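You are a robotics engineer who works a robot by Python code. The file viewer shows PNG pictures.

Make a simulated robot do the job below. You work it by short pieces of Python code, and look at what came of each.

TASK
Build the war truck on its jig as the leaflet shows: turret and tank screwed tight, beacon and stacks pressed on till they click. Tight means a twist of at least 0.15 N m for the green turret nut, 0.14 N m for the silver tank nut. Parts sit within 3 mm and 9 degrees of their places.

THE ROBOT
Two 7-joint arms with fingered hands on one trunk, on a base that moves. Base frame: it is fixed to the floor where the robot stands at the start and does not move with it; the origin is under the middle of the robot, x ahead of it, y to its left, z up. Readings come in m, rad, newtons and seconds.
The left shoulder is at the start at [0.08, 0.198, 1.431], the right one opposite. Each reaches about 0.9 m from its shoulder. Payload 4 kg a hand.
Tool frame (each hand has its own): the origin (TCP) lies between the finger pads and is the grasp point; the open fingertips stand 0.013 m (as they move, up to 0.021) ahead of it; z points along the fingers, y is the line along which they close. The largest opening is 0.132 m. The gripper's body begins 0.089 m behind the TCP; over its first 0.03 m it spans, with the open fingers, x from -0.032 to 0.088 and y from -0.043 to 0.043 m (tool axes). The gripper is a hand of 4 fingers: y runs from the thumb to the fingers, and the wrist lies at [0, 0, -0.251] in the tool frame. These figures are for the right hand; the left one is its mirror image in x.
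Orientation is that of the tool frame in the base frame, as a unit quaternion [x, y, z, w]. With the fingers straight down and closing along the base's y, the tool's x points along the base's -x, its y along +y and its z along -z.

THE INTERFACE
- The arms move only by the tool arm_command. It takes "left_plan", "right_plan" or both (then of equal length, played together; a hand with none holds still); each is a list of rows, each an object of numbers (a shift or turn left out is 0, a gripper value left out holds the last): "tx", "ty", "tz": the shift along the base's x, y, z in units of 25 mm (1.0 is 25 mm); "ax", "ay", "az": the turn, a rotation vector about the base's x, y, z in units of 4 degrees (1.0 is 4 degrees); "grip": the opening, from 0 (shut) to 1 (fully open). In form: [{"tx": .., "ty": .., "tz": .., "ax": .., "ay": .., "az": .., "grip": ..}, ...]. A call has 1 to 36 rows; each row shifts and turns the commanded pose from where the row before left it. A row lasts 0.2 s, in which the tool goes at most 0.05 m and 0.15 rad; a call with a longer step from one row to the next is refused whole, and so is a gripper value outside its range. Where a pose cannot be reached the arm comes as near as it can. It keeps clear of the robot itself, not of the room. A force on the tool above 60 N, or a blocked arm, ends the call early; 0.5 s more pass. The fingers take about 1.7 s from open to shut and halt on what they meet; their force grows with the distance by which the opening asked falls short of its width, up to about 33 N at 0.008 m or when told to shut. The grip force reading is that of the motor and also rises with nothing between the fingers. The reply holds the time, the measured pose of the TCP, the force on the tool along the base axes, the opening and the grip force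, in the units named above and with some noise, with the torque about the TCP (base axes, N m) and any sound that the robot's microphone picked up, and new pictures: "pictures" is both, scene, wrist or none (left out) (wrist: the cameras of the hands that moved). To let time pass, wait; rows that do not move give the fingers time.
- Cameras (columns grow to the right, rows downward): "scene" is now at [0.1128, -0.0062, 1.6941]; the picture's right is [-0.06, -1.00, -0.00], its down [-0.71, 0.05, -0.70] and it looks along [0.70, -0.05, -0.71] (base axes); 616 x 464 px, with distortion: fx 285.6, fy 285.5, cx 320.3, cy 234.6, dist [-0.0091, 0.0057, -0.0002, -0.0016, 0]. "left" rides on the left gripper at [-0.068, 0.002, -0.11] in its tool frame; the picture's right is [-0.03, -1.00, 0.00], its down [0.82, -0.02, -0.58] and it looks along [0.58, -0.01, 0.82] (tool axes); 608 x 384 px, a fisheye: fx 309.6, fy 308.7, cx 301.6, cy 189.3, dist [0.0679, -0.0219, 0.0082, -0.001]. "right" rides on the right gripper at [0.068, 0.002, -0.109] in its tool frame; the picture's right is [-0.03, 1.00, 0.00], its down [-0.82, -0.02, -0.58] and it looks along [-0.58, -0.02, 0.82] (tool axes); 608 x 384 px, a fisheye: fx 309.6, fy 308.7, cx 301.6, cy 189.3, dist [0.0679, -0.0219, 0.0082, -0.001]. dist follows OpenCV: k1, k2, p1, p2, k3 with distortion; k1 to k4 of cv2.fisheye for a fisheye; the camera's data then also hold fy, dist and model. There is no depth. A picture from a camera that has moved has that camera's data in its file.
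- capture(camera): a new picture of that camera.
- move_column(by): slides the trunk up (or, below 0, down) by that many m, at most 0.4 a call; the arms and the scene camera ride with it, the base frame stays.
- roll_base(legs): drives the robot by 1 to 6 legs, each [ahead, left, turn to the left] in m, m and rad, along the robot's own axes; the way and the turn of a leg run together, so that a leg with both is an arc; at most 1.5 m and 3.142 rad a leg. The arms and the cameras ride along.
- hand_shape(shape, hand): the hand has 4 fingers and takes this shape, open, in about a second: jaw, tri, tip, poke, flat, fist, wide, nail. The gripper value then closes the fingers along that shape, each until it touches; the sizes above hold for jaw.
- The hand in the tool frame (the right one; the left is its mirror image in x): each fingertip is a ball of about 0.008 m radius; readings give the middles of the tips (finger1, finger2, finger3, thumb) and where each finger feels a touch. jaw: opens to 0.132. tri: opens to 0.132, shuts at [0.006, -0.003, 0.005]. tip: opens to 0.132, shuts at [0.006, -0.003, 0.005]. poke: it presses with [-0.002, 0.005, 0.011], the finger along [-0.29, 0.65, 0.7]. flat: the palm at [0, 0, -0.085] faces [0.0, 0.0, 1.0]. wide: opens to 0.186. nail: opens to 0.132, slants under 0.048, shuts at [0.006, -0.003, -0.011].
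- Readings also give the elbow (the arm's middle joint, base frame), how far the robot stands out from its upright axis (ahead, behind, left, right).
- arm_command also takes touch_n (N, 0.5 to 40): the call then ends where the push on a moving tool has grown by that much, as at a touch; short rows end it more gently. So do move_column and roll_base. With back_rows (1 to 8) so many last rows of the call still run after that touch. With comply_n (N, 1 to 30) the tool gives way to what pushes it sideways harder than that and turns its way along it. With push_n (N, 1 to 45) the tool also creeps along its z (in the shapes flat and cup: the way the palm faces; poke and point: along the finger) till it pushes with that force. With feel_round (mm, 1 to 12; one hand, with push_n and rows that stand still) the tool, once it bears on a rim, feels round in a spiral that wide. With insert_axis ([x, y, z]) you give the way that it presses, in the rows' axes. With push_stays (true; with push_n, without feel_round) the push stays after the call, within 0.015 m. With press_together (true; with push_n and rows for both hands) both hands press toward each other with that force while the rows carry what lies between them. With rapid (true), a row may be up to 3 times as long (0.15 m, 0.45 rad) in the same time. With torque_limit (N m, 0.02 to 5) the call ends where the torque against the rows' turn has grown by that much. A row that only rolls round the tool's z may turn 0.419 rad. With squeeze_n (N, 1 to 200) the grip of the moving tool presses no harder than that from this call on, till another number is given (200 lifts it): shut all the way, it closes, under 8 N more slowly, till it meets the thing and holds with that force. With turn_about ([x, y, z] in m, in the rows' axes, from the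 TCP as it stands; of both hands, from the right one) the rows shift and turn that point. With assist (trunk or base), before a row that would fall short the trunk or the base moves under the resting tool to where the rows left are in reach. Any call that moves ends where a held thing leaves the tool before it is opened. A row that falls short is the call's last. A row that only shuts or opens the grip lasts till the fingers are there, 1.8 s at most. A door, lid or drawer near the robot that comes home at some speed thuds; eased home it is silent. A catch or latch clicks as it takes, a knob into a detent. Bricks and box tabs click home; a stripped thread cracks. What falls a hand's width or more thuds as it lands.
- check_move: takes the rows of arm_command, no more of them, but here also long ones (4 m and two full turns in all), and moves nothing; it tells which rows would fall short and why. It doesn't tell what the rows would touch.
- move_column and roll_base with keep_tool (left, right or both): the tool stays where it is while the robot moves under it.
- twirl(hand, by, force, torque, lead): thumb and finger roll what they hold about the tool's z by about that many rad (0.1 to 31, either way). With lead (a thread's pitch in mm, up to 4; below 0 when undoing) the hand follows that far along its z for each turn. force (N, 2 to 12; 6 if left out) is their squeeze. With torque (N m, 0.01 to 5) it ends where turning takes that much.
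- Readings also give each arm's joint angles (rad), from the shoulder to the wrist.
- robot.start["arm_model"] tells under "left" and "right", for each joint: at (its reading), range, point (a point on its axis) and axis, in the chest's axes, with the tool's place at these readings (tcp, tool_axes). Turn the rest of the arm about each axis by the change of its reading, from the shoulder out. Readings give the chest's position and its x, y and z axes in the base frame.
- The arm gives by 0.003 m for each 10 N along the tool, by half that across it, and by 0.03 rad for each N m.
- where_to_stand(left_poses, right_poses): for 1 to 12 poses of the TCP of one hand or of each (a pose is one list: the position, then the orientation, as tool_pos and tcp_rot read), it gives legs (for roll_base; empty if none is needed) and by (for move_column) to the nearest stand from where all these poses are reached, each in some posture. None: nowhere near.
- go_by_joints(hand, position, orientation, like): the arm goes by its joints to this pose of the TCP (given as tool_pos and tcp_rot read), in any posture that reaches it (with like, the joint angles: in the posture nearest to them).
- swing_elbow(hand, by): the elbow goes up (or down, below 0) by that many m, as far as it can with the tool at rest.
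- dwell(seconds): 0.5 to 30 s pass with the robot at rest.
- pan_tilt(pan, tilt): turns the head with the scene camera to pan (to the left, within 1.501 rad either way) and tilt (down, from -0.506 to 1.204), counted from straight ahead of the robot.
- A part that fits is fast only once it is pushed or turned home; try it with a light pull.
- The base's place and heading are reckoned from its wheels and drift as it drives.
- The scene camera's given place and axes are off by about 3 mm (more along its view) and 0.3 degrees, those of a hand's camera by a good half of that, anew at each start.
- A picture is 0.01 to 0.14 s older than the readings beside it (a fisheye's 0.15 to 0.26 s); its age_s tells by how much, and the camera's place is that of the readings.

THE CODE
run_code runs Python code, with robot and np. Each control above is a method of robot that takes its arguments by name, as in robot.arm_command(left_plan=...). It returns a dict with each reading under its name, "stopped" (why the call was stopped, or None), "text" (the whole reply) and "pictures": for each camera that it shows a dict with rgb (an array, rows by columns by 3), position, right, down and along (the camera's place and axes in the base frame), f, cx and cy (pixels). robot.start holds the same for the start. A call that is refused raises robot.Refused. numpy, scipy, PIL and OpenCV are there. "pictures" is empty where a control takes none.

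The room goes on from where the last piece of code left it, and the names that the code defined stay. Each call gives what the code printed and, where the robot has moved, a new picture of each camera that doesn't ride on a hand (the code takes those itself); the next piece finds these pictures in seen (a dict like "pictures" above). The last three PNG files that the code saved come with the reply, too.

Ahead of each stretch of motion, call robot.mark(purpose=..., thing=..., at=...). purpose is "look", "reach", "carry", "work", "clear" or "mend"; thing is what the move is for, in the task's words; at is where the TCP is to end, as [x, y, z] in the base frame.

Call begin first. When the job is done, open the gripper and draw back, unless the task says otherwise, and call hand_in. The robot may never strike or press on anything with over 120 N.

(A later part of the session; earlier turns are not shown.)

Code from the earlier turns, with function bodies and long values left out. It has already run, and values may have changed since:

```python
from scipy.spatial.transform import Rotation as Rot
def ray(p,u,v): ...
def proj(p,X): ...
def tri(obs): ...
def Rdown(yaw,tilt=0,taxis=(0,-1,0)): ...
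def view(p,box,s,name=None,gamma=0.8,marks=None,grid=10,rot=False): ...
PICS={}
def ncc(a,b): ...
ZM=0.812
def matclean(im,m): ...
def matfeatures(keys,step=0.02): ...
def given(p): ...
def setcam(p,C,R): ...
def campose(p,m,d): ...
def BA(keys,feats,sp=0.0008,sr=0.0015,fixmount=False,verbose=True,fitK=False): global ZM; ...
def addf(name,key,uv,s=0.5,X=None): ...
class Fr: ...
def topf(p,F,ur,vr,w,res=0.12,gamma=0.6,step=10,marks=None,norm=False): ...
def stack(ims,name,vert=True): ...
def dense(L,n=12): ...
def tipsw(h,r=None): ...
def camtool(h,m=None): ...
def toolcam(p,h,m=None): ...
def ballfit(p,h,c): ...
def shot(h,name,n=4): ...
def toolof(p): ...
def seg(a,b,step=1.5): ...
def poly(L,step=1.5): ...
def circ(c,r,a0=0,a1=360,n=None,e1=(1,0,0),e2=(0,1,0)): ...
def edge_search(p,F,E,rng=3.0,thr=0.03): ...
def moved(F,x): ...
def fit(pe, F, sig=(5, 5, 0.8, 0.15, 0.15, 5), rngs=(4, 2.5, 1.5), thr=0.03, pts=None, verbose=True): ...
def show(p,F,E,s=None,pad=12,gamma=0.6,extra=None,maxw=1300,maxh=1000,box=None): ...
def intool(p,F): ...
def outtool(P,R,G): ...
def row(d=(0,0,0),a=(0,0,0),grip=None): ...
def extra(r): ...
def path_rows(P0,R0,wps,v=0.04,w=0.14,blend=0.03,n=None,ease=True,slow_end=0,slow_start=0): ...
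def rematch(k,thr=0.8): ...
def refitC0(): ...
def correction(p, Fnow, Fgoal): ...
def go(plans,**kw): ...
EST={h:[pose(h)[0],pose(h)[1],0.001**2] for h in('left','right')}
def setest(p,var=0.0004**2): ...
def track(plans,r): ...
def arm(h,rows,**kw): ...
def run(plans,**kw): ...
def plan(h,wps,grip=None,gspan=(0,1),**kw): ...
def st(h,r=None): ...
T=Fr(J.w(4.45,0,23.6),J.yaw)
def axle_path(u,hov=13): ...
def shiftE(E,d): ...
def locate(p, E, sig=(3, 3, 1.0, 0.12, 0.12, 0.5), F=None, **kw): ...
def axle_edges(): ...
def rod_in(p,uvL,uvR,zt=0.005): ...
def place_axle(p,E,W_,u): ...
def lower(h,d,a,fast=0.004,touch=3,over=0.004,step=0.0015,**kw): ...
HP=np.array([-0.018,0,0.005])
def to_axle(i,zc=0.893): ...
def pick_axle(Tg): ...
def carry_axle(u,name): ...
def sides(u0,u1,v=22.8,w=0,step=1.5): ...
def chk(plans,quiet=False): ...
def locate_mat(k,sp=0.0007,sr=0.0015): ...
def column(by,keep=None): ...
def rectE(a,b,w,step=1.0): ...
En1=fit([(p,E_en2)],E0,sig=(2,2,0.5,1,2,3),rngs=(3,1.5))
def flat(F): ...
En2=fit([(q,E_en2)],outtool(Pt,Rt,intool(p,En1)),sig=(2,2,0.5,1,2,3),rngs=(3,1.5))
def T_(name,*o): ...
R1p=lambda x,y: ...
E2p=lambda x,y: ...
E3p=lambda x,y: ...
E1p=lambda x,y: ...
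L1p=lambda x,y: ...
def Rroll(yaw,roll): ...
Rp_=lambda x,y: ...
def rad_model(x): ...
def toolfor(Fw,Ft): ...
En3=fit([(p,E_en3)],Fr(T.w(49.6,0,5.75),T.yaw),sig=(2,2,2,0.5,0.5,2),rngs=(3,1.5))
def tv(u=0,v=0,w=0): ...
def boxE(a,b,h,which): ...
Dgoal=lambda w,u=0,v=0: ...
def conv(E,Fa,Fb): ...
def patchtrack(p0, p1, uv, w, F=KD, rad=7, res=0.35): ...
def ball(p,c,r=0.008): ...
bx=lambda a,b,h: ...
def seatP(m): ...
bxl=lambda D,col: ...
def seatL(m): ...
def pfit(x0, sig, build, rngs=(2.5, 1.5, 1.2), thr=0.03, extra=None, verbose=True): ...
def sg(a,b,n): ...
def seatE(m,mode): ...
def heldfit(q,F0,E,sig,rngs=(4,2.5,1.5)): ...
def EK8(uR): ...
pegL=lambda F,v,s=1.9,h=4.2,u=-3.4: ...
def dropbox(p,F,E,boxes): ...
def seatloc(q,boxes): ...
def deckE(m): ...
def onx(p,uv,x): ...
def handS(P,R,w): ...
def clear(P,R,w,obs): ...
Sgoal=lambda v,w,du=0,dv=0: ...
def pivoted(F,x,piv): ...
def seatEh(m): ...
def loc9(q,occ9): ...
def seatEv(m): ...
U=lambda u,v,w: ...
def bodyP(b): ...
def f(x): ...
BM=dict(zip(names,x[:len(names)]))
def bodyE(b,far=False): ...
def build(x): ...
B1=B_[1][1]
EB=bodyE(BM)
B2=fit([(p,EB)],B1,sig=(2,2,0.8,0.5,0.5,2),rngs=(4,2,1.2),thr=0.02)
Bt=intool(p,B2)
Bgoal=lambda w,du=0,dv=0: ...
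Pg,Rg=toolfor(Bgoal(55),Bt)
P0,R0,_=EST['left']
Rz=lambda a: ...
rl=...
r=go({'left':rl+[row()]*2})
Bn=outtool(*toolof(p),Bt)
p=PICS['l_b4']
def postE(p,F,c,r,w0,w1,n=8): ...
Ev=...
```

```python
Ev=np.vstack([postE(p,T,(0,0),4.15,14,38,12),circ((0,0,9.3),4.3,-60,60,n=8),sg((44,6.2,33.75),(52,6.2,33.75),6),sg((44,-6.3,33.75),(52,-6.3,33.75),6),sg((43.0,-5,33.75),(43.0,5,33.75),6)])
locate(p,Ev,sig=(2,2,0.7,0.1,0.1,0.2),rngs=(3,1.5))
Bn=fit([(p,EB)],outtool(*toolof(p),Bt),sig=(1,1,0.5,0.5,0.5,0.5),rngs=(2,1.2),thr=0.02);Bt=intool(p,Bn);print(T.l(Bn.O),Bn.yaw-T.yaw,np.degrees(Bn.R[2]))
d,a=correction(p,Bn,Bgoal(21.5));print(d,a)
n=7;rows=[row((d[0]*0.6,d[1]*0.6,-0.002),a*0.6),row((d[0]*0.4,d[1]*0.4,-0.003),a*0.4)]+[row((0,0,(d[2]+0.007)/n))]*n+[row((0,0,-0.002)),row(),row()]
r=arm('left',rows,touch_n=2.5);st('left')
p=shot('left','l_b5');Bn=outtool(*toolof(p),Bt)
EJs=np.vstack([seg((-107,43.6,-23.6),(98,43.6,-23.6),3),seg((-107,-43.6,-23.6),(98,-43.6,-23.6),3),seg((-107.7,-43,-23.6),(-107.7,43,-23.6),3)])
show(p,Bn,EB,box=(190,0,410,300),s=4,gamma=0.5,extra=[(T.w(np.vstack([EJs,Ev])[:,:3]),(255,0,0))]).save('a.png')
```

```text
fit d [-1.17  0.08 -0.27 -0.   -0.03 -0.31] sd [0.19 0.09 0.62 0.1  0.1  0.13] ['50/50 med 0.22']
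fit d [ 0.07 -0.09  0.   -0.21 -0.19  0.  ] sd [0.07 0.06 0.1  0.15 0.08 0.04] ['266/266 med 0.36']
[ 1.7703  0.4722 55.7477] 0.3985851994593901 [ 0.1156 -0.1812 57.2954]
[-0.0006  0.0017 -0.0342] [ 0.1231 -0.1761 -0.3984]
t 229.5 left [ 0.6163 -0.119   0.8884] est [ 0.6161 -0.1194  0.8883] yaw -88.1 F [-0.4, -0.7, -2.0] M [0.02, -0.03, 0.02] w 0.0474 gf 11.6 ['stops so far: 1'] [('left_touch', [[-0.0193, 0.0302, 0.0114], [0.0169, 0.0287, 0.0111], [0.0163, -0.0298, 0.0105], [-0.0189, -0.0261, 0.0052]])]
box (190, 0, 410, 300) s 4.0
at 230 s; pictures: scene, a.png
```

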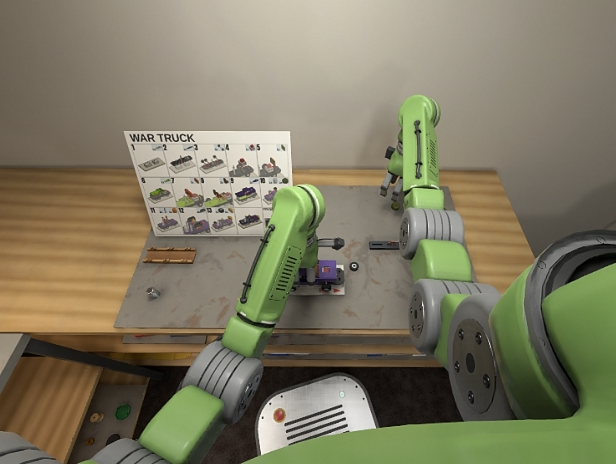

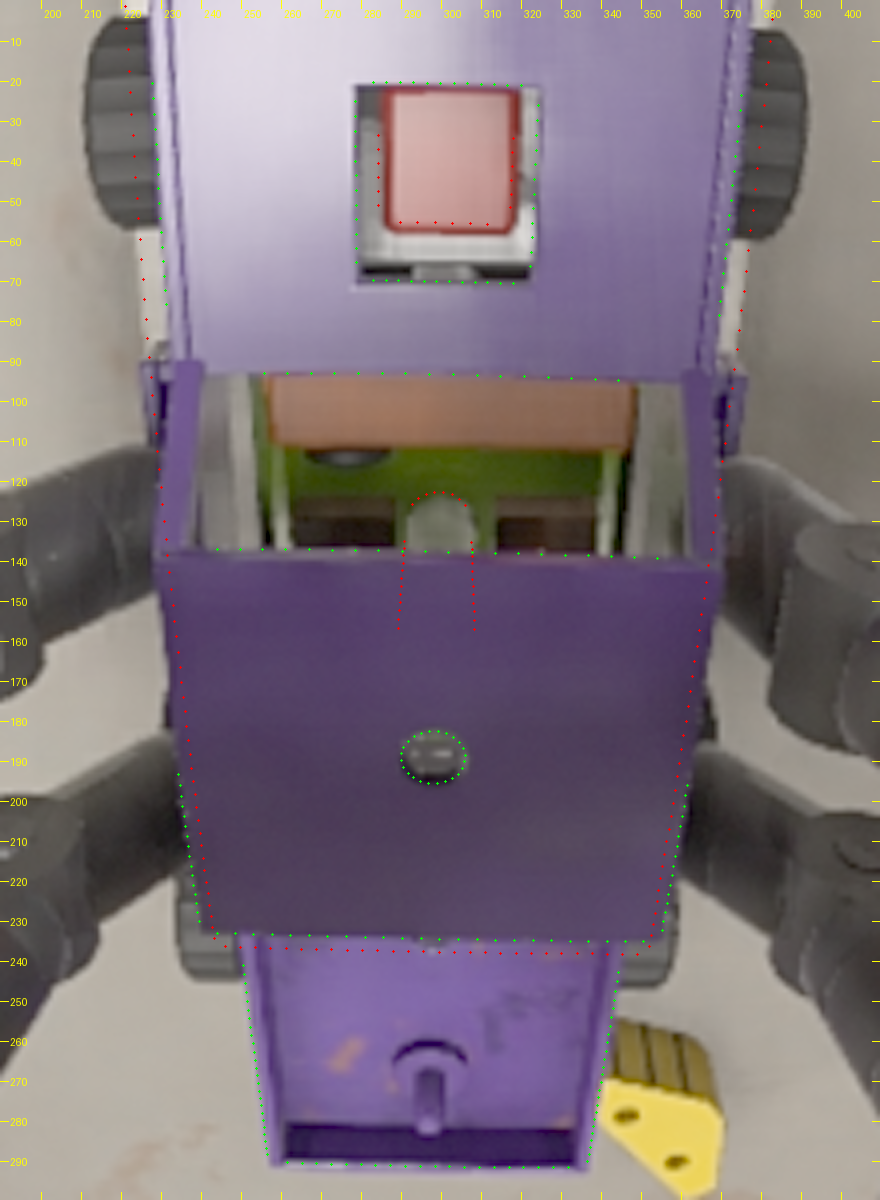

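```python
ims=[]
for k in ['r_s4','r_s13']:
    ims.append(topf(PICS[k],T,(30,70),(-15,15),33.75,res=0.08,gamma=0.7,step=2,marks=[([(43,-6),(43,6),(57,6),(57,-6),(43,-6)],(0,255,0),1)]))
stack(ims,'a.png',False)
q=PICS['r_s13'];q4=PICS['r_s4']
wl=lambda u,v:T.w(circ((u,v,2),12.5,e1=(1,0,0),e2=(0,0,1))[:,:3])
stack([view(q4,(320,30,440,85),10,None,0.6,marks=[(wl(u,v),(0,255,0),1) for u in(-40.2,-71.7) for v in(-29.5,-40)]),view(q,(305,70,425,120),10,None,0.6,marks=[(wl(u,v),(0,255,0),1) for u in(-40.2,-71.7) for v in(29.5,40)])],'b.png')
p=PICS['l_b5']
stack([view(p,(205,0,400,95),6,None,0.6,marks=[(wl(49.5,v),(0,255,0),1) for v in(-40,40)]),view(p,(205,170,400,260),6,None,0.6,marks=[(wl(u,v),(0,255,0),1) for u in(-40.2,-71.7) for v in(-40,40)])],'c.png')
```

```text
at 230 s; pictures: a.png, b.png, c.png
```

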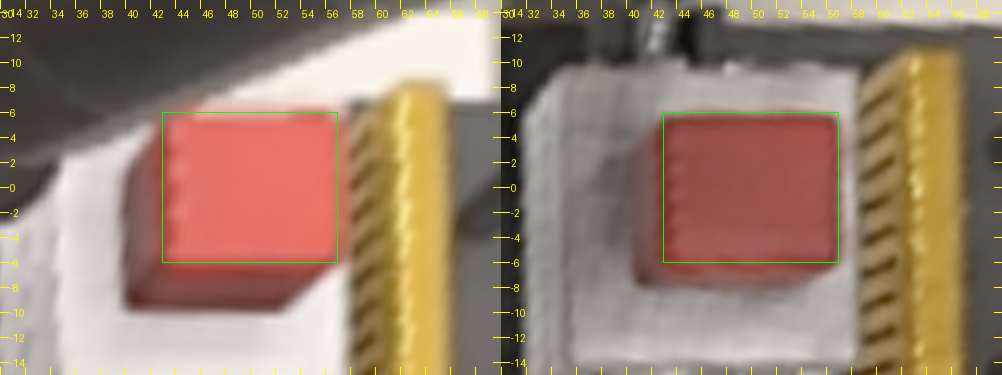

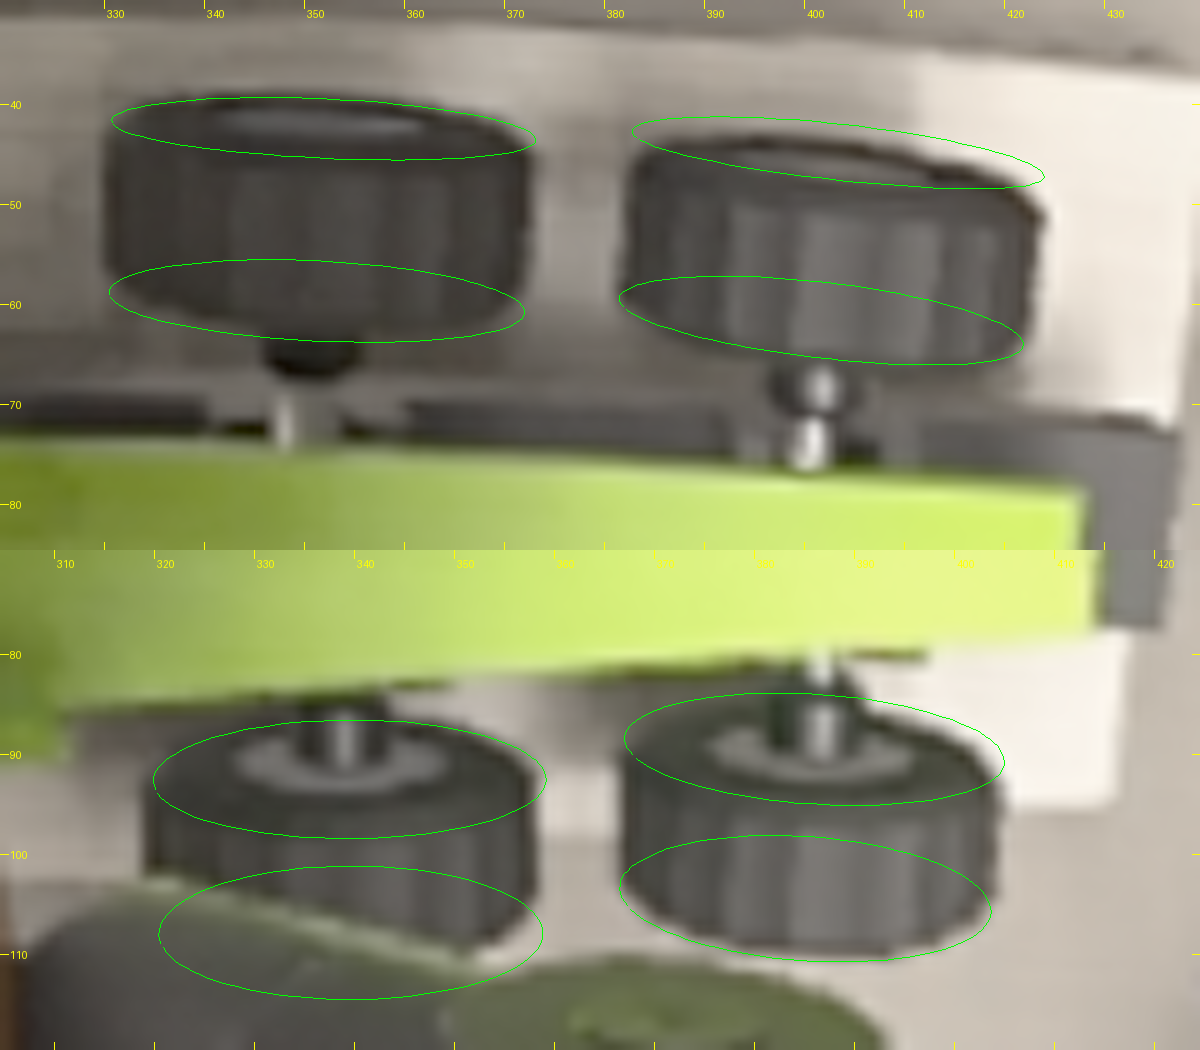

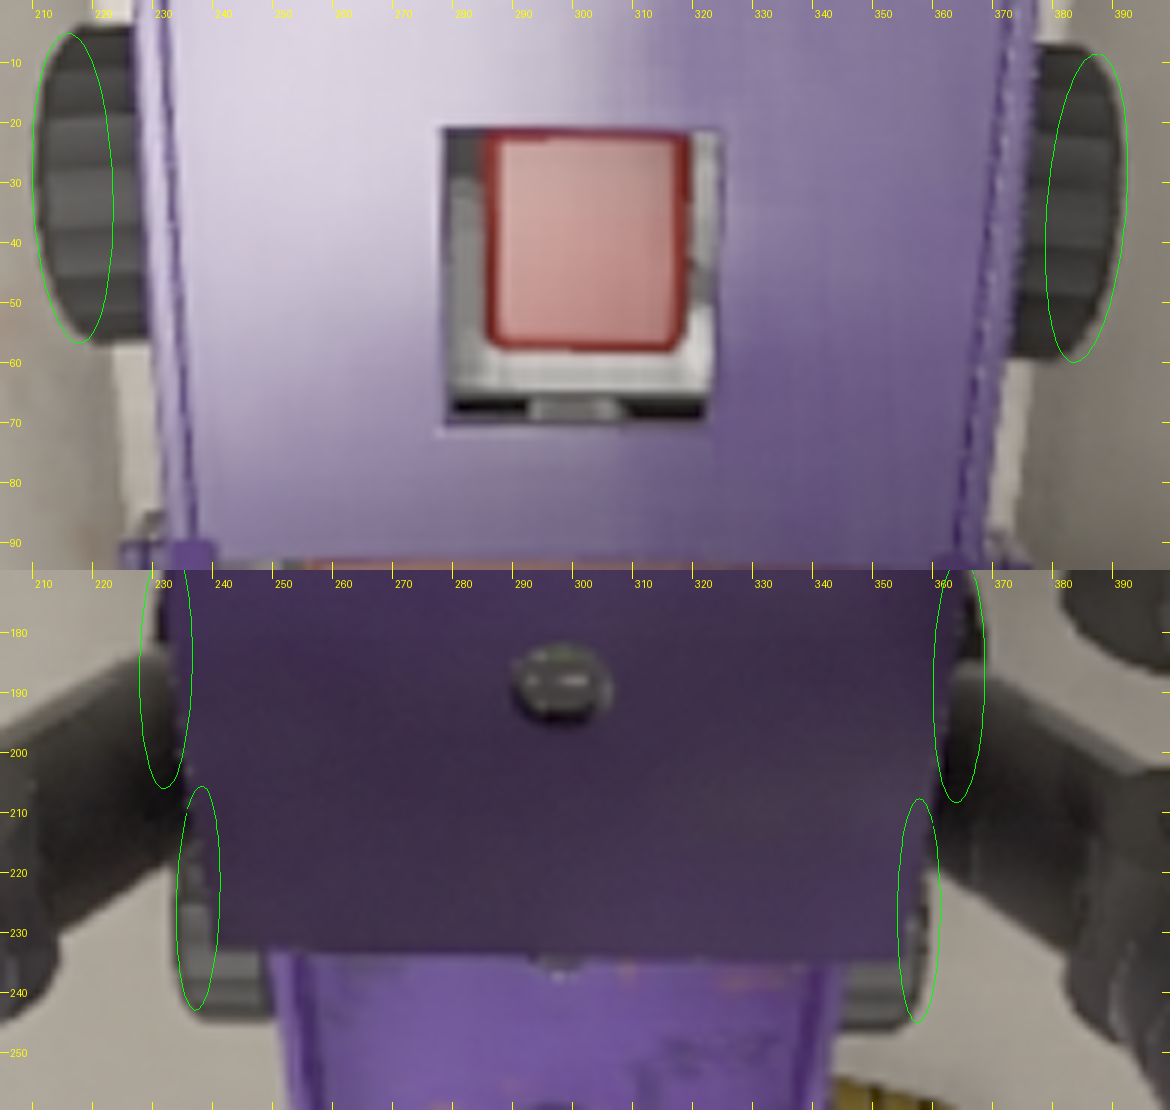

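```python
p=PICS['l_b5']
def silh(p,F,u,v0,v1,R=12.5,w=2,n=8):
    c=F.l(p['position']);d=np.array([c[0]-u,c[2]-w]);L=np.linalg.norm(d);d/=L;e=np.array([-d[1],d[0]]);ca=R/L;sa=np.sqrt(1-ca*ca)
    return [sg((u+R*(ca*d[0]+s*sa*e[0]),v0,w+R*(ca*d[1]+s*sa*e[1])),(u+R*(ca*d[0]+s*sa*e[0]),v1,w+R*(ca*d[1]+s*sa*e[1])),n) for s in(1,-1)]
cv=lambda u,v,a0,a1,n=10: circ((u,v,2),12.4,a0,a1,n=n,e1=(1,0,0),e2=(0,0,1))
Ev=np.vstack(silh(p,T,49.5,35,38.5)+silh(p,T,49.5,-35,-38.5)+[cv(49.5,39.5,50,120),cv(49.5,-39.5,50,120),cv(-71.7,40.0,60,100),cv(-71.7,-38.9,60,100),silh(p,T,-71.7,32,38)[0],silh(p,T,-71.7,-32,-37.5)[0],
  sg((26,43.6,-23.6),(12,43.6,-23.6),14),sg((26,-43.6,-23.6),(12,-43.6,-23.6),14),circ((0,0,9.3),4.3,-60,60,n=8),postE(p,T,(0,0),4.15,12,19,5),
  sg((44,5.8,33.75),(54,5.8,33.75),8),sg((44,-6.65,33.75),(54,-6.65,33.75),8),sg((42.6,-5,33.6),(42.6,4,33.6),8)])
locate(p,Ev,sig=(2,2,1.0,0.1,0.1,0.3),rngs=(3,1.5))
Bn=fit([(p,EB)],outtool(*toolof(p),Bt),sig=(1,1,0.5,0.5,0.5,0.5),rngs=(2,1.2),thr=0.02);Bt=intool(p,Bn);print(T.l(Bn.O),Bn.yaw-T.yaw,np.degrees(Bn.R[2]),T.l(Bn.w(0,0,37)),T.l(Bn.w(-54.2,0,3)))
show(p,T,Ev,box=(200,0,400,260),s=5,gamma=0.5).save('a.png')
```

```text
fit d [-0.01  0.17  1.42  0.15  0.11 -0.04] sd [0.09 0.05 0.16 0.07 0.08 0.05] ['158/158 med 0.39']
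fit d [ 0.07 -0.12  0.13 -0.06 -0.08  0.01] sd [0.07 0.05 0.09 0.15 0.07 0.03] ['266/266 med 0.34']
[-2.0037 -0.3353 19.9286] 0.013316847479970306 [ 0.3381 -0.3846 57.2935] [-2.2221 -0.087  56.9271] [-56.2205  -0.3278  22.6087]
box (200, 0, 400, 260) s 5.0
at 230 s; pictures: a.png
```

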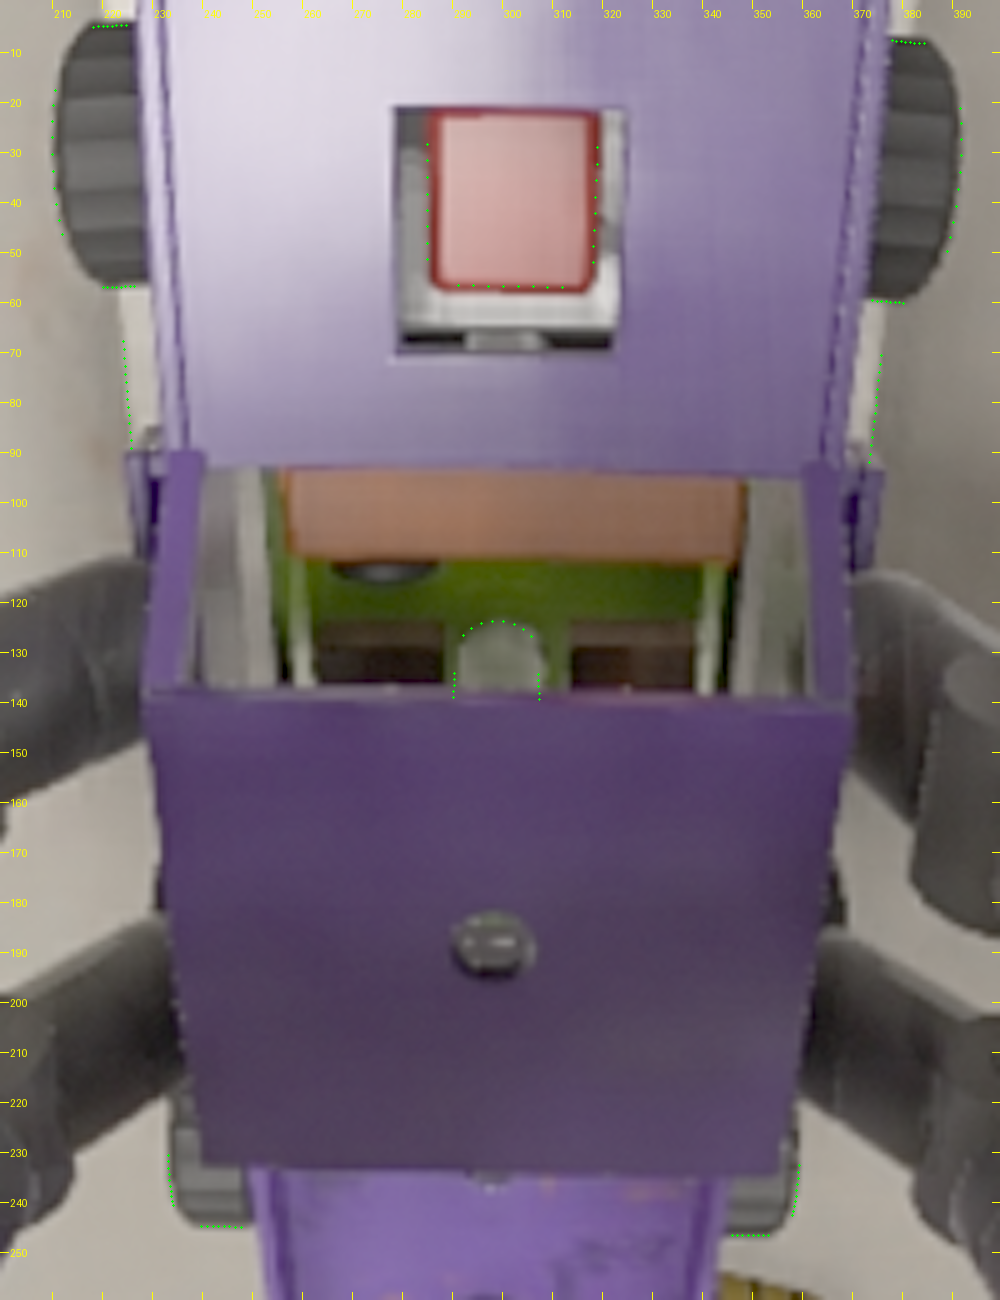

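```python
d,a=correction(p,Bn,Bgoal(7.5));a*=0.5;d[:2]=(T.R@np.array([1.9,0.25,0])/1000)[:2];print(d,a)
z0=toolof(p)[0][2]
r=arm('left',[row((d[0]*0.6,d[1]*0.6,0),a*0.6),row((d[0]*0.4,d[1]*0.4,-0.0005),a*0.4)]+[row((0,0,-0.0012))]*13+[row()]*2,touch_n=3);st('left')
p=shot('left','l_b6')
def bodyloc(p):
    E=np.vstack(silh(p,T,49.5,35,38.5)+silh(p,T,49.5,-35,-38.5)+[cv(49.5,39.5,50,120),cv(49.5,-39.5,50,120),cv(-71.7,40.0,60,100),cv(-71.7,-38.9,60,100),silh(p,T,-71.7,32,38)[0],silh(p,T,-71.7,-32,-37.5)[0],
  sg((26,43.6,-23.6),(12,43.6,-23.6),14),sg((26,-43.6,-23.6),(12,-43.6,-23.6),14),sg((44,5.8,33.75),(54,5.8,33.75),8),sg((44,-6.65,33.75),(54,-6.65,33.75),8),sg((42.3,-5,33.6),(42.3,4,33.6),8)])
    locate(p,E,sig=(2,2,2.0,0.1,0.1,0.3),rngs=(4,2.5,1.5))
    Bn=fit([(p,EB)],outtool(*toolof(p),Bt),sig=(1,1,0.5,0.5,0.5,0.5),rngs=(2,1.2),thr=0.02);print(T.l(Bn.O),Bn.yaw-T.yaw,np.degrees(Bn.R[2]),T.l(Bn.w(0,0,37)),T.l(Bn.w(-54.2,0,3)))
    show(p,T,E,box=(190,0,410,270),s=4.5,gamma=0.5).save('a.png');return Bn
Bn=bodyloc(p)
```

```text
[ 0.0003 -0.0019 -0.0124] [ 0.1763 -0.1856 -0.0061]
t 232.9 left [ 0.6156 -0.1215  0.8763] est [ 0.6156 -0.1215  0.8763] yaw -88.1 F [-0.6, 2.5, 0.6] M [0.01, -0.01, 0.0] w 0.0473 gf 11.9 ['stops so far: 1', "stopped in row 15 (left hand): the force on the tool changed by as much as was asked; the commanded pose now lies on the row's line, as far along as the tool got"] [('left_touch', [[-0.0189, 0.0311, 0.011], [0.0167, 0.0286, 0.0109], [0.0156, -0.03, 0.0114], [-0.0179, -0.0257, 0.0051]])]
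fit d [ 0.44  0.25  1.32  0.15  0.18 -0.13] sd [0.07 0.05 0.14 0.07 0.07 0.05] ['140/140 med 0.33']
fit d [-0.21 -0.28 -0.06 -0.06  0.09 -0.04] sd [0.07 0.06 0.1  0.15 0.07 0.03] ['262/266 med 0.29']
[ 0.0055 -0.3222  7.4152] 0.051612693886738725 [ 0.1965 -0.3966 57.2941] [-0.1216 -0.0662 44.414 ] [-54.2045  -0.3503  10.2292]
box (190, 0, 410, 270) s 4.5
at 233 s; pictures: scene, a.png
```

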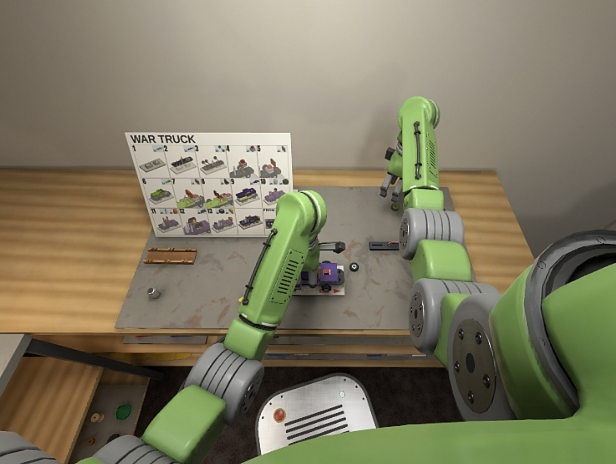

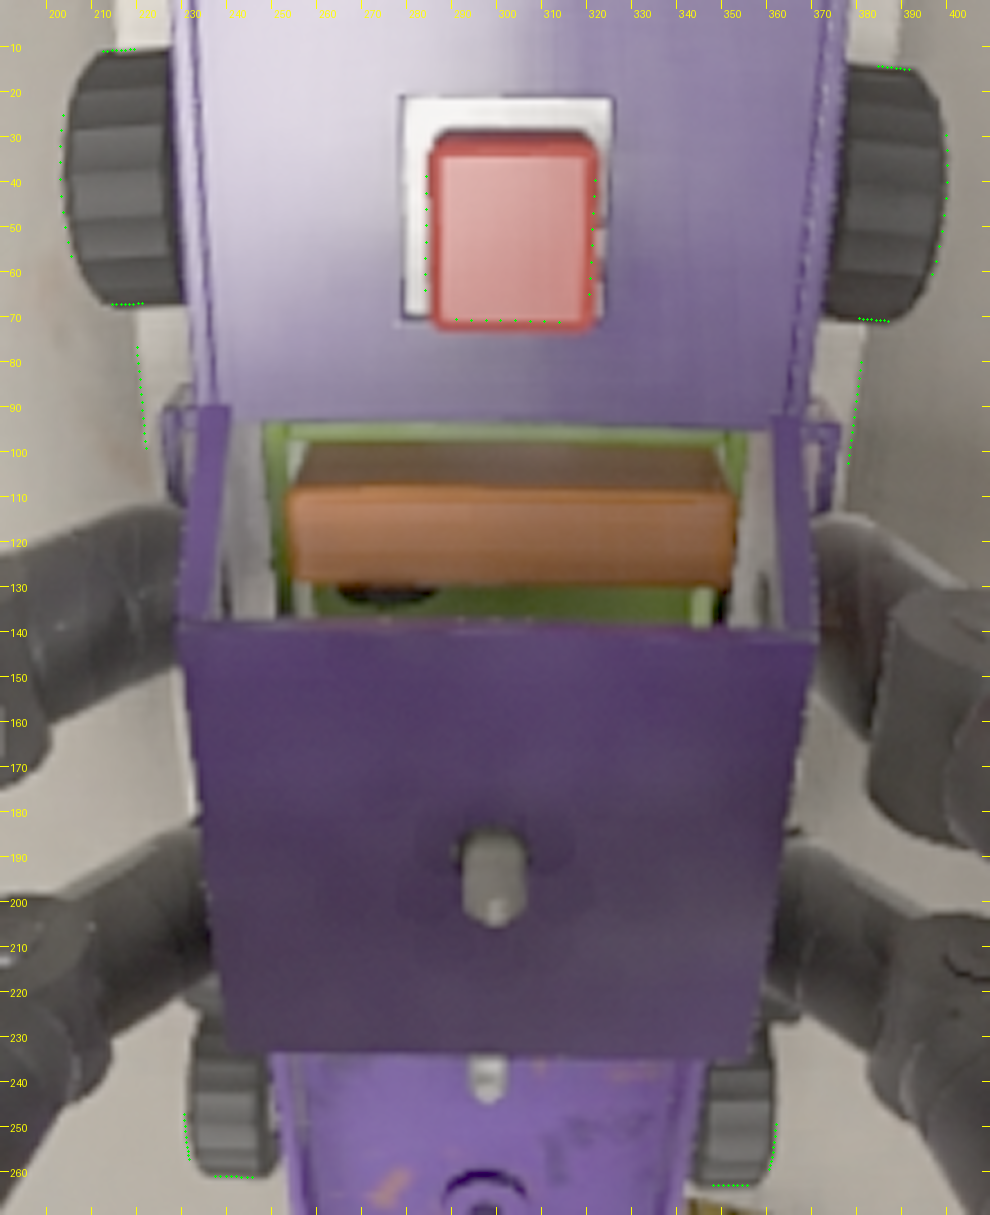

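```python
B=Fr(Bn.O,Bn.yaw)
X=np.array([0.57,0.275,0.825]);L=[]
for k,v in PICS.items():
    d=X-v['position'];uv=proj(v,X)[0]
    if d@v['along']>0 and 12<uv[0]<595 and 12<uv[1]<372: L.append((np.linalg.norm(d),k,uv))
L.sort(key=lambda t:t[0]);print([(round(a,2),k,uv.round()) for a,k,uv in L[:10]])
ims=[view(PICS[k],(int(uv[0])-30,max(0,int(uv[1])-30),int(uv[0])+30,max(0,int(uv[1])-30)+60),6,None,0.6) for a,k,uv in L[:8]]
stack([stack(ims[:4],None,False),stack(ims[4:],None,False)],'a.png')
view(PICS['r_n1'],(270,45,335,110),13,'b.png',0.5)
view(PICS['l_b2'],(470,70,600,310),4,'c.png',0.5)
```

```text
[(np.float64(0.16), 'l_ax4', array([58., 21.])), (np.float64(0.16), 'l_ax5', array([59., 21.])), (np.float64(0.18), 'l_a2', array([ 98., 103.])), (np.float64(0.19), 'l_ax3', array([114.,  49.])), (np.float64(0.2), 'l_a3', array([133., 165.])), (np.float64(0.22), 'l_ax2', array([135.,  50.])), (np.float64(0.22), 'l_ax1', array([136.,  50.])), (np.float64(0.37), 'l_hi', array([205.,  23.])), (np.float64(0.52), 'l_b4', array([314., 357.])), (np.float64(0.69), 'r_hi', array([398., 308.]))]
at 233 s; pictures: a.png, b.png, c.png
```

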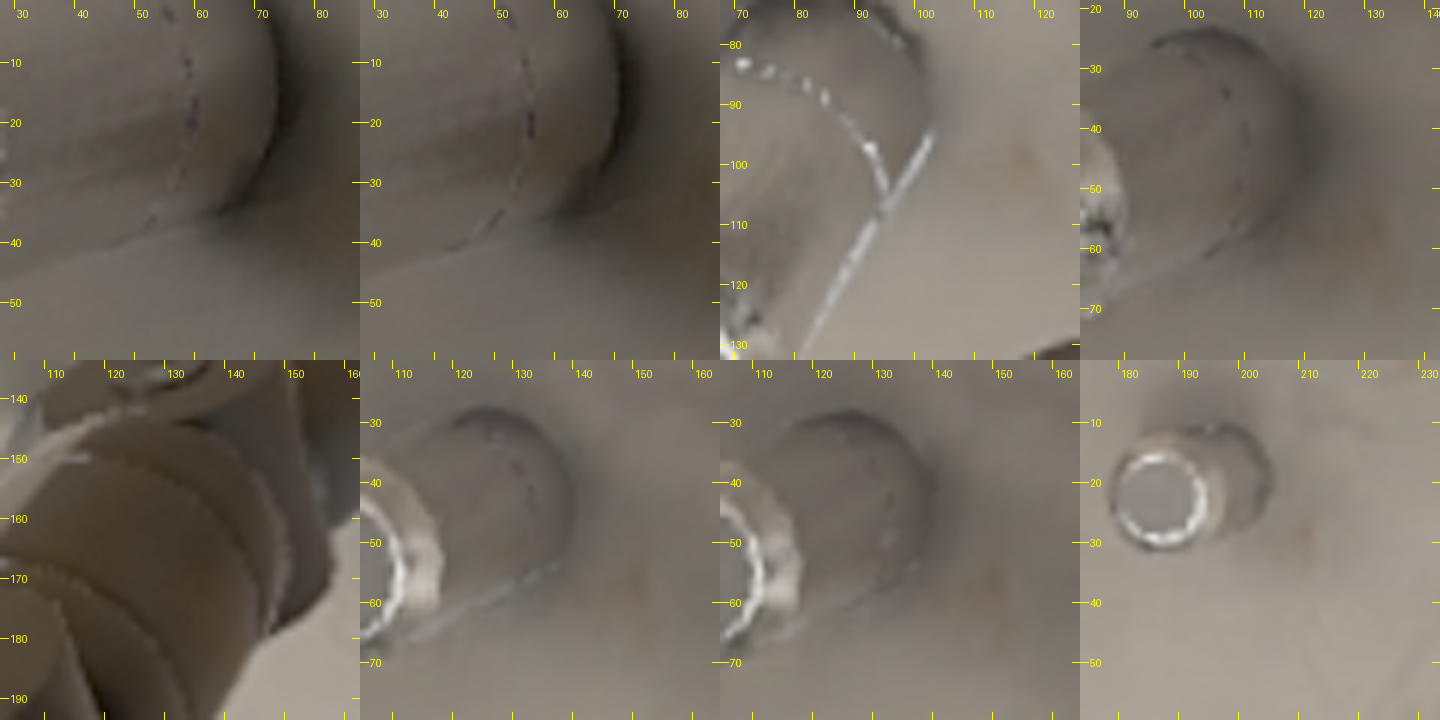

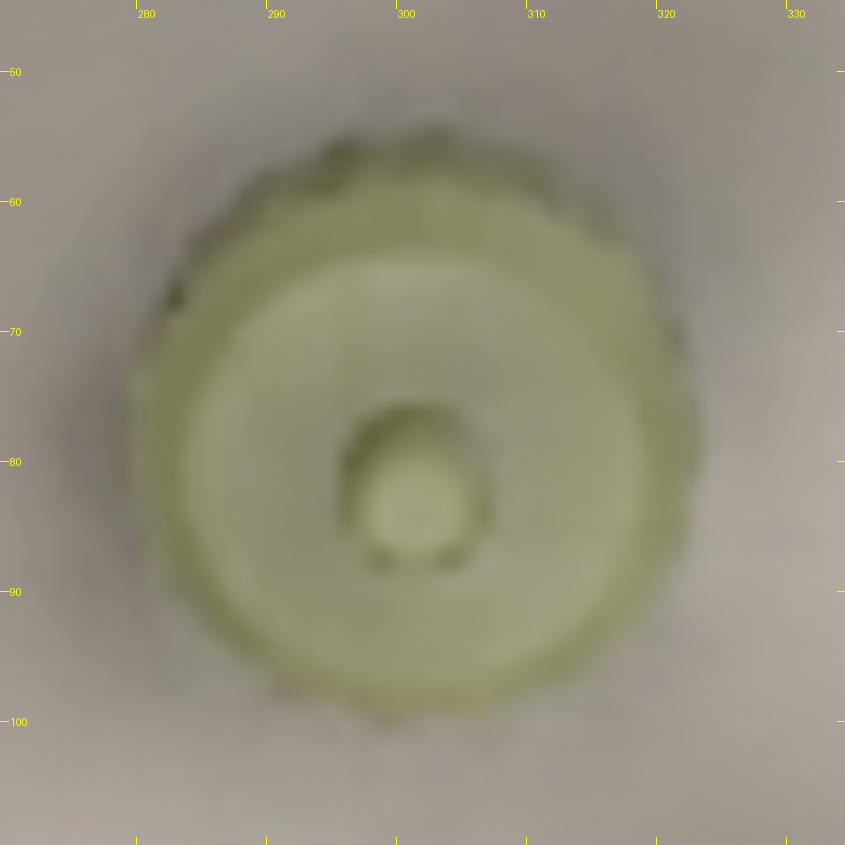

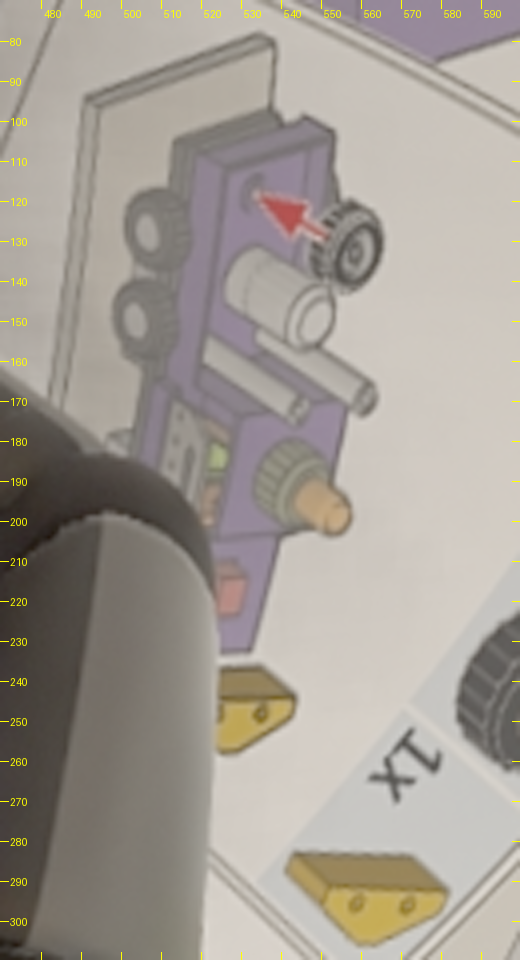

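```python
ims=[view(PICS['l_ax1'],(70,10,160,90),7,None,0.6),view(PICS['l_a2'],(30,55,120,145),7,None,0.6)]
stack(ims,'a.png',False)
X=np.array([0.885,-0.39,0.82]);L=[]
for k,v in PICS.items():
    d=X-v['position'];uv=proj(v,X)[0]
    if d@v['along']>0 and 12<uv[0]<595 and 12<uv[1]<372: L.append((np.linalg.norm(d),k,uv))
L.sort(key=lambda t:t[0]);print([(round(a,2),k,uv.round()) for a,k,uv in L[:14]])
ims=[view(PICS[k],(int(uv[0])-25,max(0,int(uv[1])-25),int(uv[0])+25,max(0,int(uv[1])-25)+50),7,None,0.6) for a,k,uv in L[1:9]]
stack([stack(ims[:4],None,False),stack(ims[4:],None,False)],'b.png')
```

```text
[(np.float64(0.18), 'r_n1', array([298.,  77.])), (np.float64(0.26), 'r_r2', array([213., 287.])), (np.float64(0.26), 'r_r3', array([215., 285.])), (np.float64(0.27), 'r_r1', array([224., 263.])), (np.float64(0.27), 'r_r4', array([227., 258.])), (np.float64(0.36), 'r_en4', array([ 48., 308.])), (np.float64(0.37), 'r_en3', array([ 68., 277.])), (np.float64(0.38), 'r_en2', array([478., 319.])), (np.float64(0.39), 'r_en1', array([518., 251.])), (np.float64(0.39), 'r_p2i', array([550., 302.])), (np.float64(0.39), 'r_p2h', array([549., 301.])), (np.float64(0.39), 'r_p2g', array([546., 299.])), (np.float64(0.39), 'r_p2b', array([542., 299.])), (np.float64(0.39), 'r_p2c', array([540., 301.]))]
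at 233 s; pictures: a.png, b.png
```

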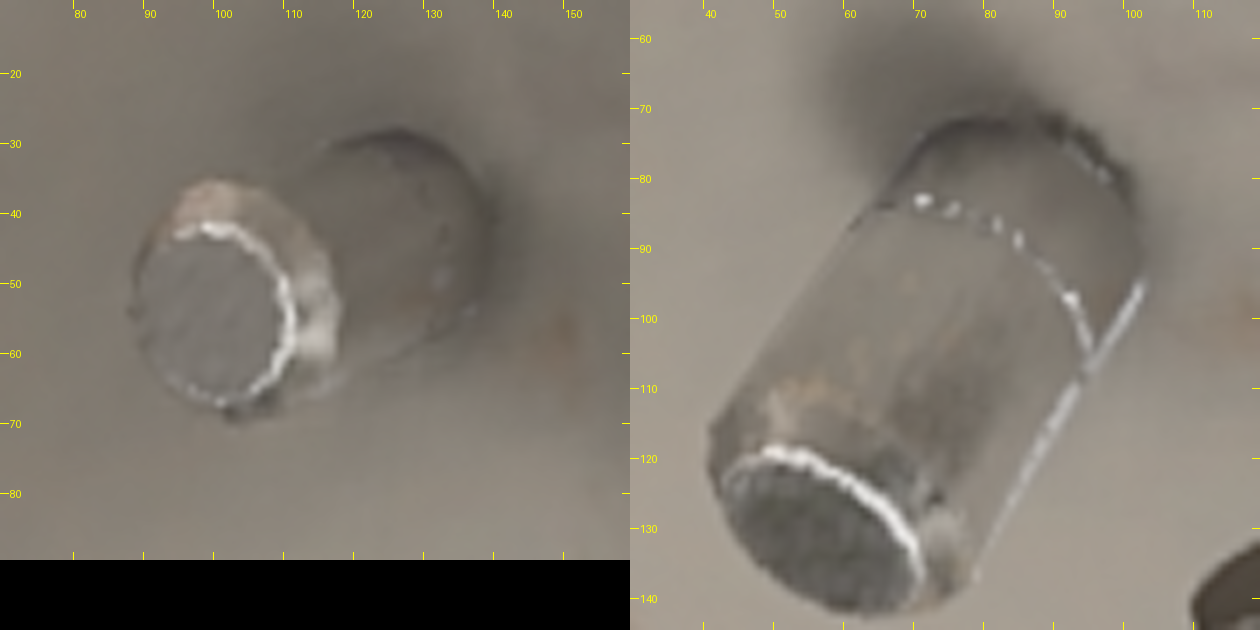

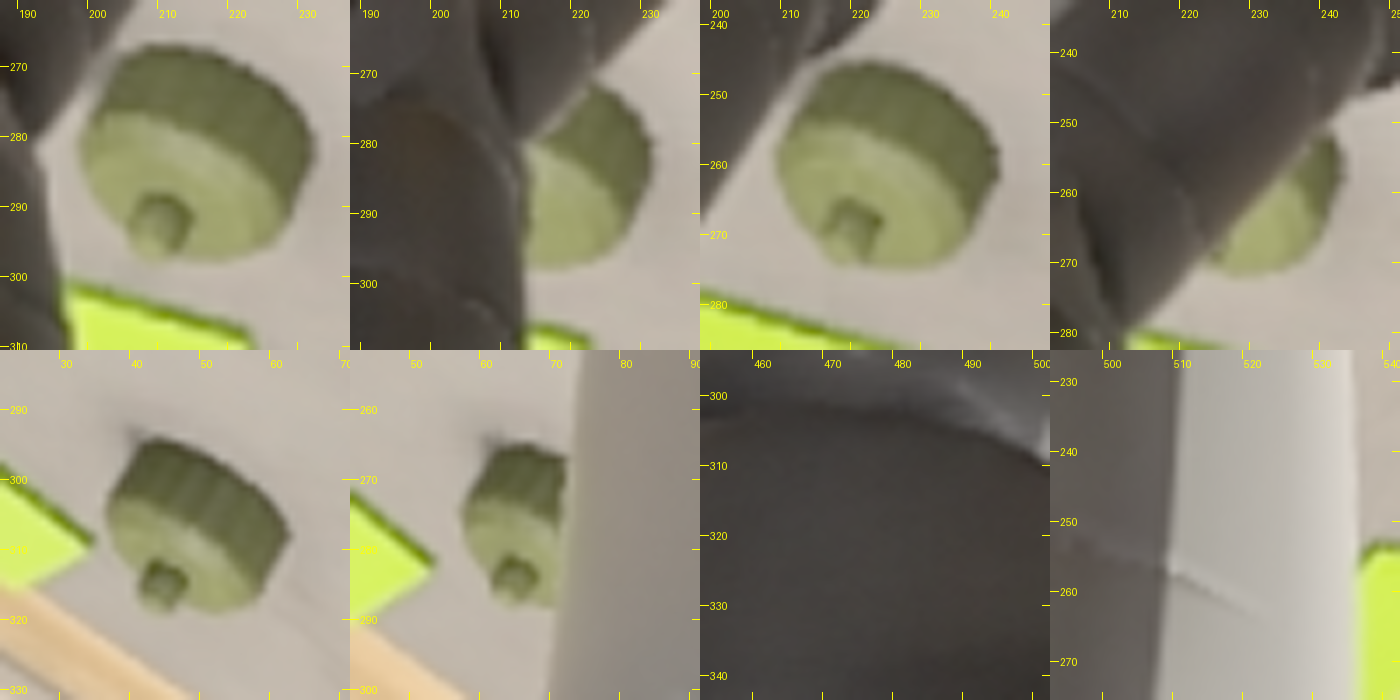

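```python
def axisfit(p,uvs,X0):
    # a vertical axis through X0: heights at which the rays pass it
    out=[]
    for uv in uvs:
        d=ray(p,*uv);c=p['position'];t=((X0[:2]-c[:2])@d[:2])/(d[:2]@d[:2]);X=c+t*d;out.append((round((X[2]-ZM)*1000,1),round(np.linalg.norm(X[:2]-X0[:2])*1000,1)))
    return out
Xt,res=tri([(PICS['l_ax1'],100.3,54.7),(PICS['l_a2'],57.3,130.6),(PICS['l_hi'],186.4,22.9)]);print(Xt,(Xt[2]-ZM)*1000,res)
rings=lambda O,prof:[(Fr(O,0).w(circ((0,0,h),r,n=40)[:,:3]),(0,255,0)if i%2 else (255,0,0),1) for i,(r,h) in enumerate(prof)]
Ot=np.r_[Xt[:2],ZM];ht=(Xt[2]-ZM)*1000
prof=[(11,0),(11,8),(11,ht-3.5),(8,ht)]
stack([view(PICS['l_ax1'],(70,10,160,90),7,None,0.6,marks=rings(Ot,prof)),view(PICS['l_a2'],(30,55,120,145),7,None,0.6,marks=rings(Ot,prof))],'a.png',False)
Xn,res=tri([(PICS['r_n1'],301.6,84),(PICS['r_r2'],209.3,294.7),(PICS['r_r1'],219.4,272.7),(PICS['r_en4'],43.7,317)]);print(Xn,(Xn[2]-ZM)*1000,res)
On=np.r_[Xn[:2],ZM];hn=(Xn[2]-ZM)*1000;prof=[(12.7,0),(12.7,10),(10,12.5),(3,12.5),(2.5,hn)]
stack([view(PICS['r_n1'],(275,50,330,105),8,None,0.6,marks=rings(On,prof)),view(PICS['r_r2'],(188,258,243,313),8,None,0.6,marks=rings(On,prof)),view(PICS['r_en4'],(25,280,80,335),8,None,0.6,marks=rings(On,prof))],'b.png',False)
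```

```text
[0.5569 0.2777 0.8467] 33.860366237489444 [0.0003 0.0003 0.0003]
[ 0.8836 -0.3889  0.8308] 17.972783471522646 [0.0007 0.0018 0.0013 0.0005]
at 233 s; pictures: a.png, b.png
```

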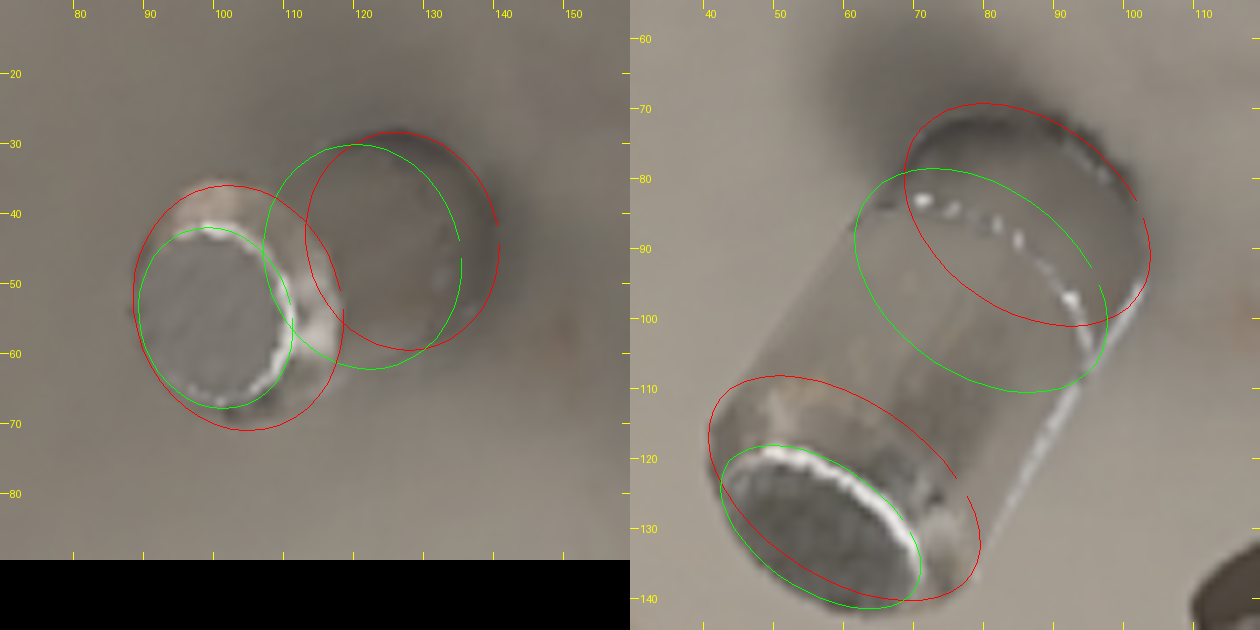

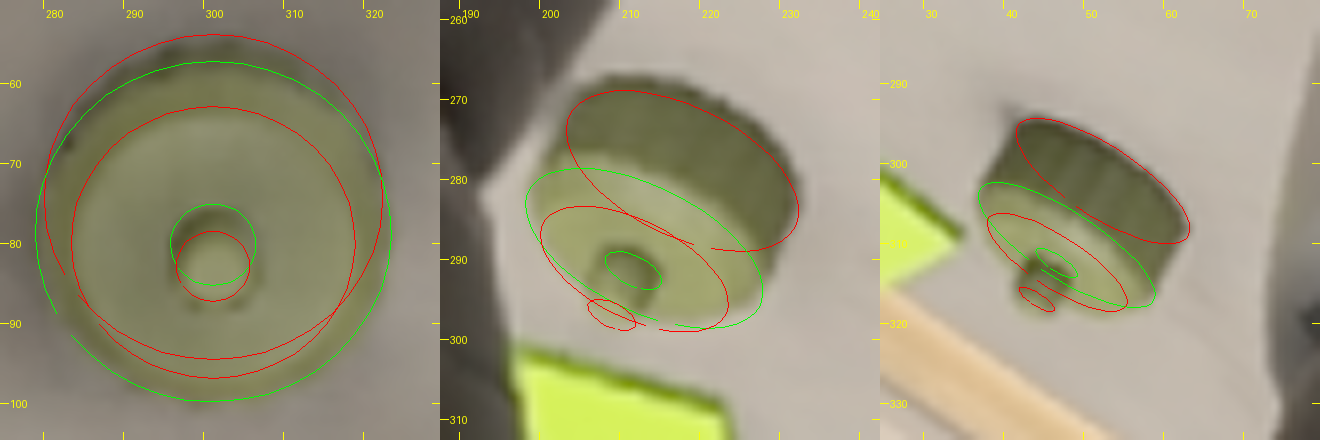

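```python
print([ (j['range']) for j in robot.start['arm_model']['left']['joints']] if 'joints' in robot.start['arm_model']['left'] else robot.start['arm_model']['left'].keys())
setest(PICS['l_b6'])
robot.mark(purpose='clear',thing='body',at=[float(x) for x in EST['left'][0]+[0,0,0.05]])
P0,R0,_=EST['left'];RT=Rdown(250);PT=np.r_[Ot[:2],ZM+0.0275]-RT@HP
rl=plan('left',[(P0+[0,0,0.055],R0),(np.array([0.59,0.08,0.925]),Rdown(262)),(PT+[0,0,0.04],RT)],grip=0.04/0.132,gspan=(0.45,1),v=0.04,blend=0.02,slow_start=0.03,slow_end=0.03)
print(PT,len(rl),chk({'left':rl}))
for ps in(272,230,200,180):
    R_=Rdown(ps);print(ps,chk({'left':[row(np.r_[Ot[:2],ZM+0.0275]-R_@HP-P0,(0,0,ps-272))]},True)[:300])
```

```text
dict_keys(['at', 'range', 'point', 'axis', 'slides', 'tcp', 'tool_axes'])
[0.5631 0.2946 0.8453] 15 every row is in reach
272 every row is in reach
230 every row is in reach
200 every row is in reach
180 every row is in reach
at 233 s; pictures: scene
```

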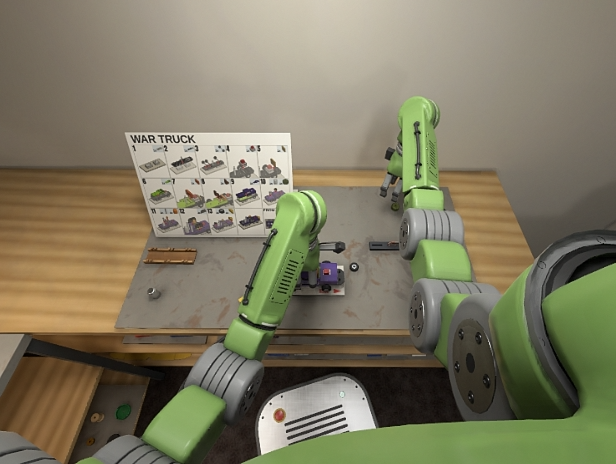

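```python
print(robot.start['arm_model']['left']['range'],robot.start['arm_model']['right']['range'])
r=arm('left',[row(grip=0.068/0.132)]);st('left')
p=shot('left','l_b7');Bn=bodyloc(p);B=Fr(Bn.O,Bn.yaw)
P0,R0,_=EST['left'];RT=Rdown(275);PT=np.r_[Ot[:2],ZM+0.0275]-RT@HP
rl=plan('left',[(P0+[0,0,0.055],R0),(np.array([0.59,0.08,0.925]),R0),(PT+[0,0,0.04],RT)],grip=0.04/0.132,gspan=(0.45,1),v=0.04,blend=0.02,slow_start=0.03,slow_end=0.03)
robot.mark(purpose='reach',thing='tank nut',at=[float(x) for x in PT])
r=go({'left':rl+[row()]*2});st('left')
p=shot('left','l_t1');prof=[(10.65,0),(10.65,30.5),(7.8,33.9)]
view(p,(250,40,360,150),8,'b.png',0.6,marks=rings(Ot,prof))
```

```text
[[-1.8675, 1.8675], [-1.15192, 2.16421], [-0.45379, 1.65806], [0.03491, 2.56563], [-2.86234, 2.86234], [-2.86234, 2.86234], [-3.00197, 3.00197]] [[-1.8675, 1.8675], [-1.15192, 2.16421], [-0.45379, 1.65806], [0.03491, 2.56563], [-2.86234, 2.86234], [-2.86234, 2.86234], [-3.00197, 3.00197]]
t 234.2 left [ 0.6162 -0.1217  0.8759] est [ 0.6164 -0.1208  0.8752] yaw -88.1 F [0.6, 0.3, 0.9] M [0.01, 0.03, 0.0] w 0.067 gf 0.1 ['stops so far: 1'] []
fit d [-0.22  0.51  1.35  0.14  0.18 -0.1 ] sd [0.08 0.05 0.14 0.07 0.07 0.05] ['140/140 med 0.43']
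fit d [-0.94 -0.18 -0.2   0.21  0.07  0.18] sd [0.07 0.05 0.09 0.14 0.07 0.03] ['260/266 med 0.27']
[ 0.3661 -0.1578  7.6086] 0.25201221620555714 [ 0.2891 -0.1509 57.2949] [ 0.179  -0.0612 44.608 ] [-53.8478  -0.3884  10.3351]
box (190, 0, 410, 270) s 4.5
t 238.0 left [0.5555 0.2943 0.8866] est [0.5555 0.2946 0.8863] yaw -85.5 F [0.2, 0.6, -0.6] M [-0.02, 0.01, -0.01] w 0.0398 gf 0.0 ['stops so far: 1'] []
at 238 s; pictures: scene, a.png, b.png
```

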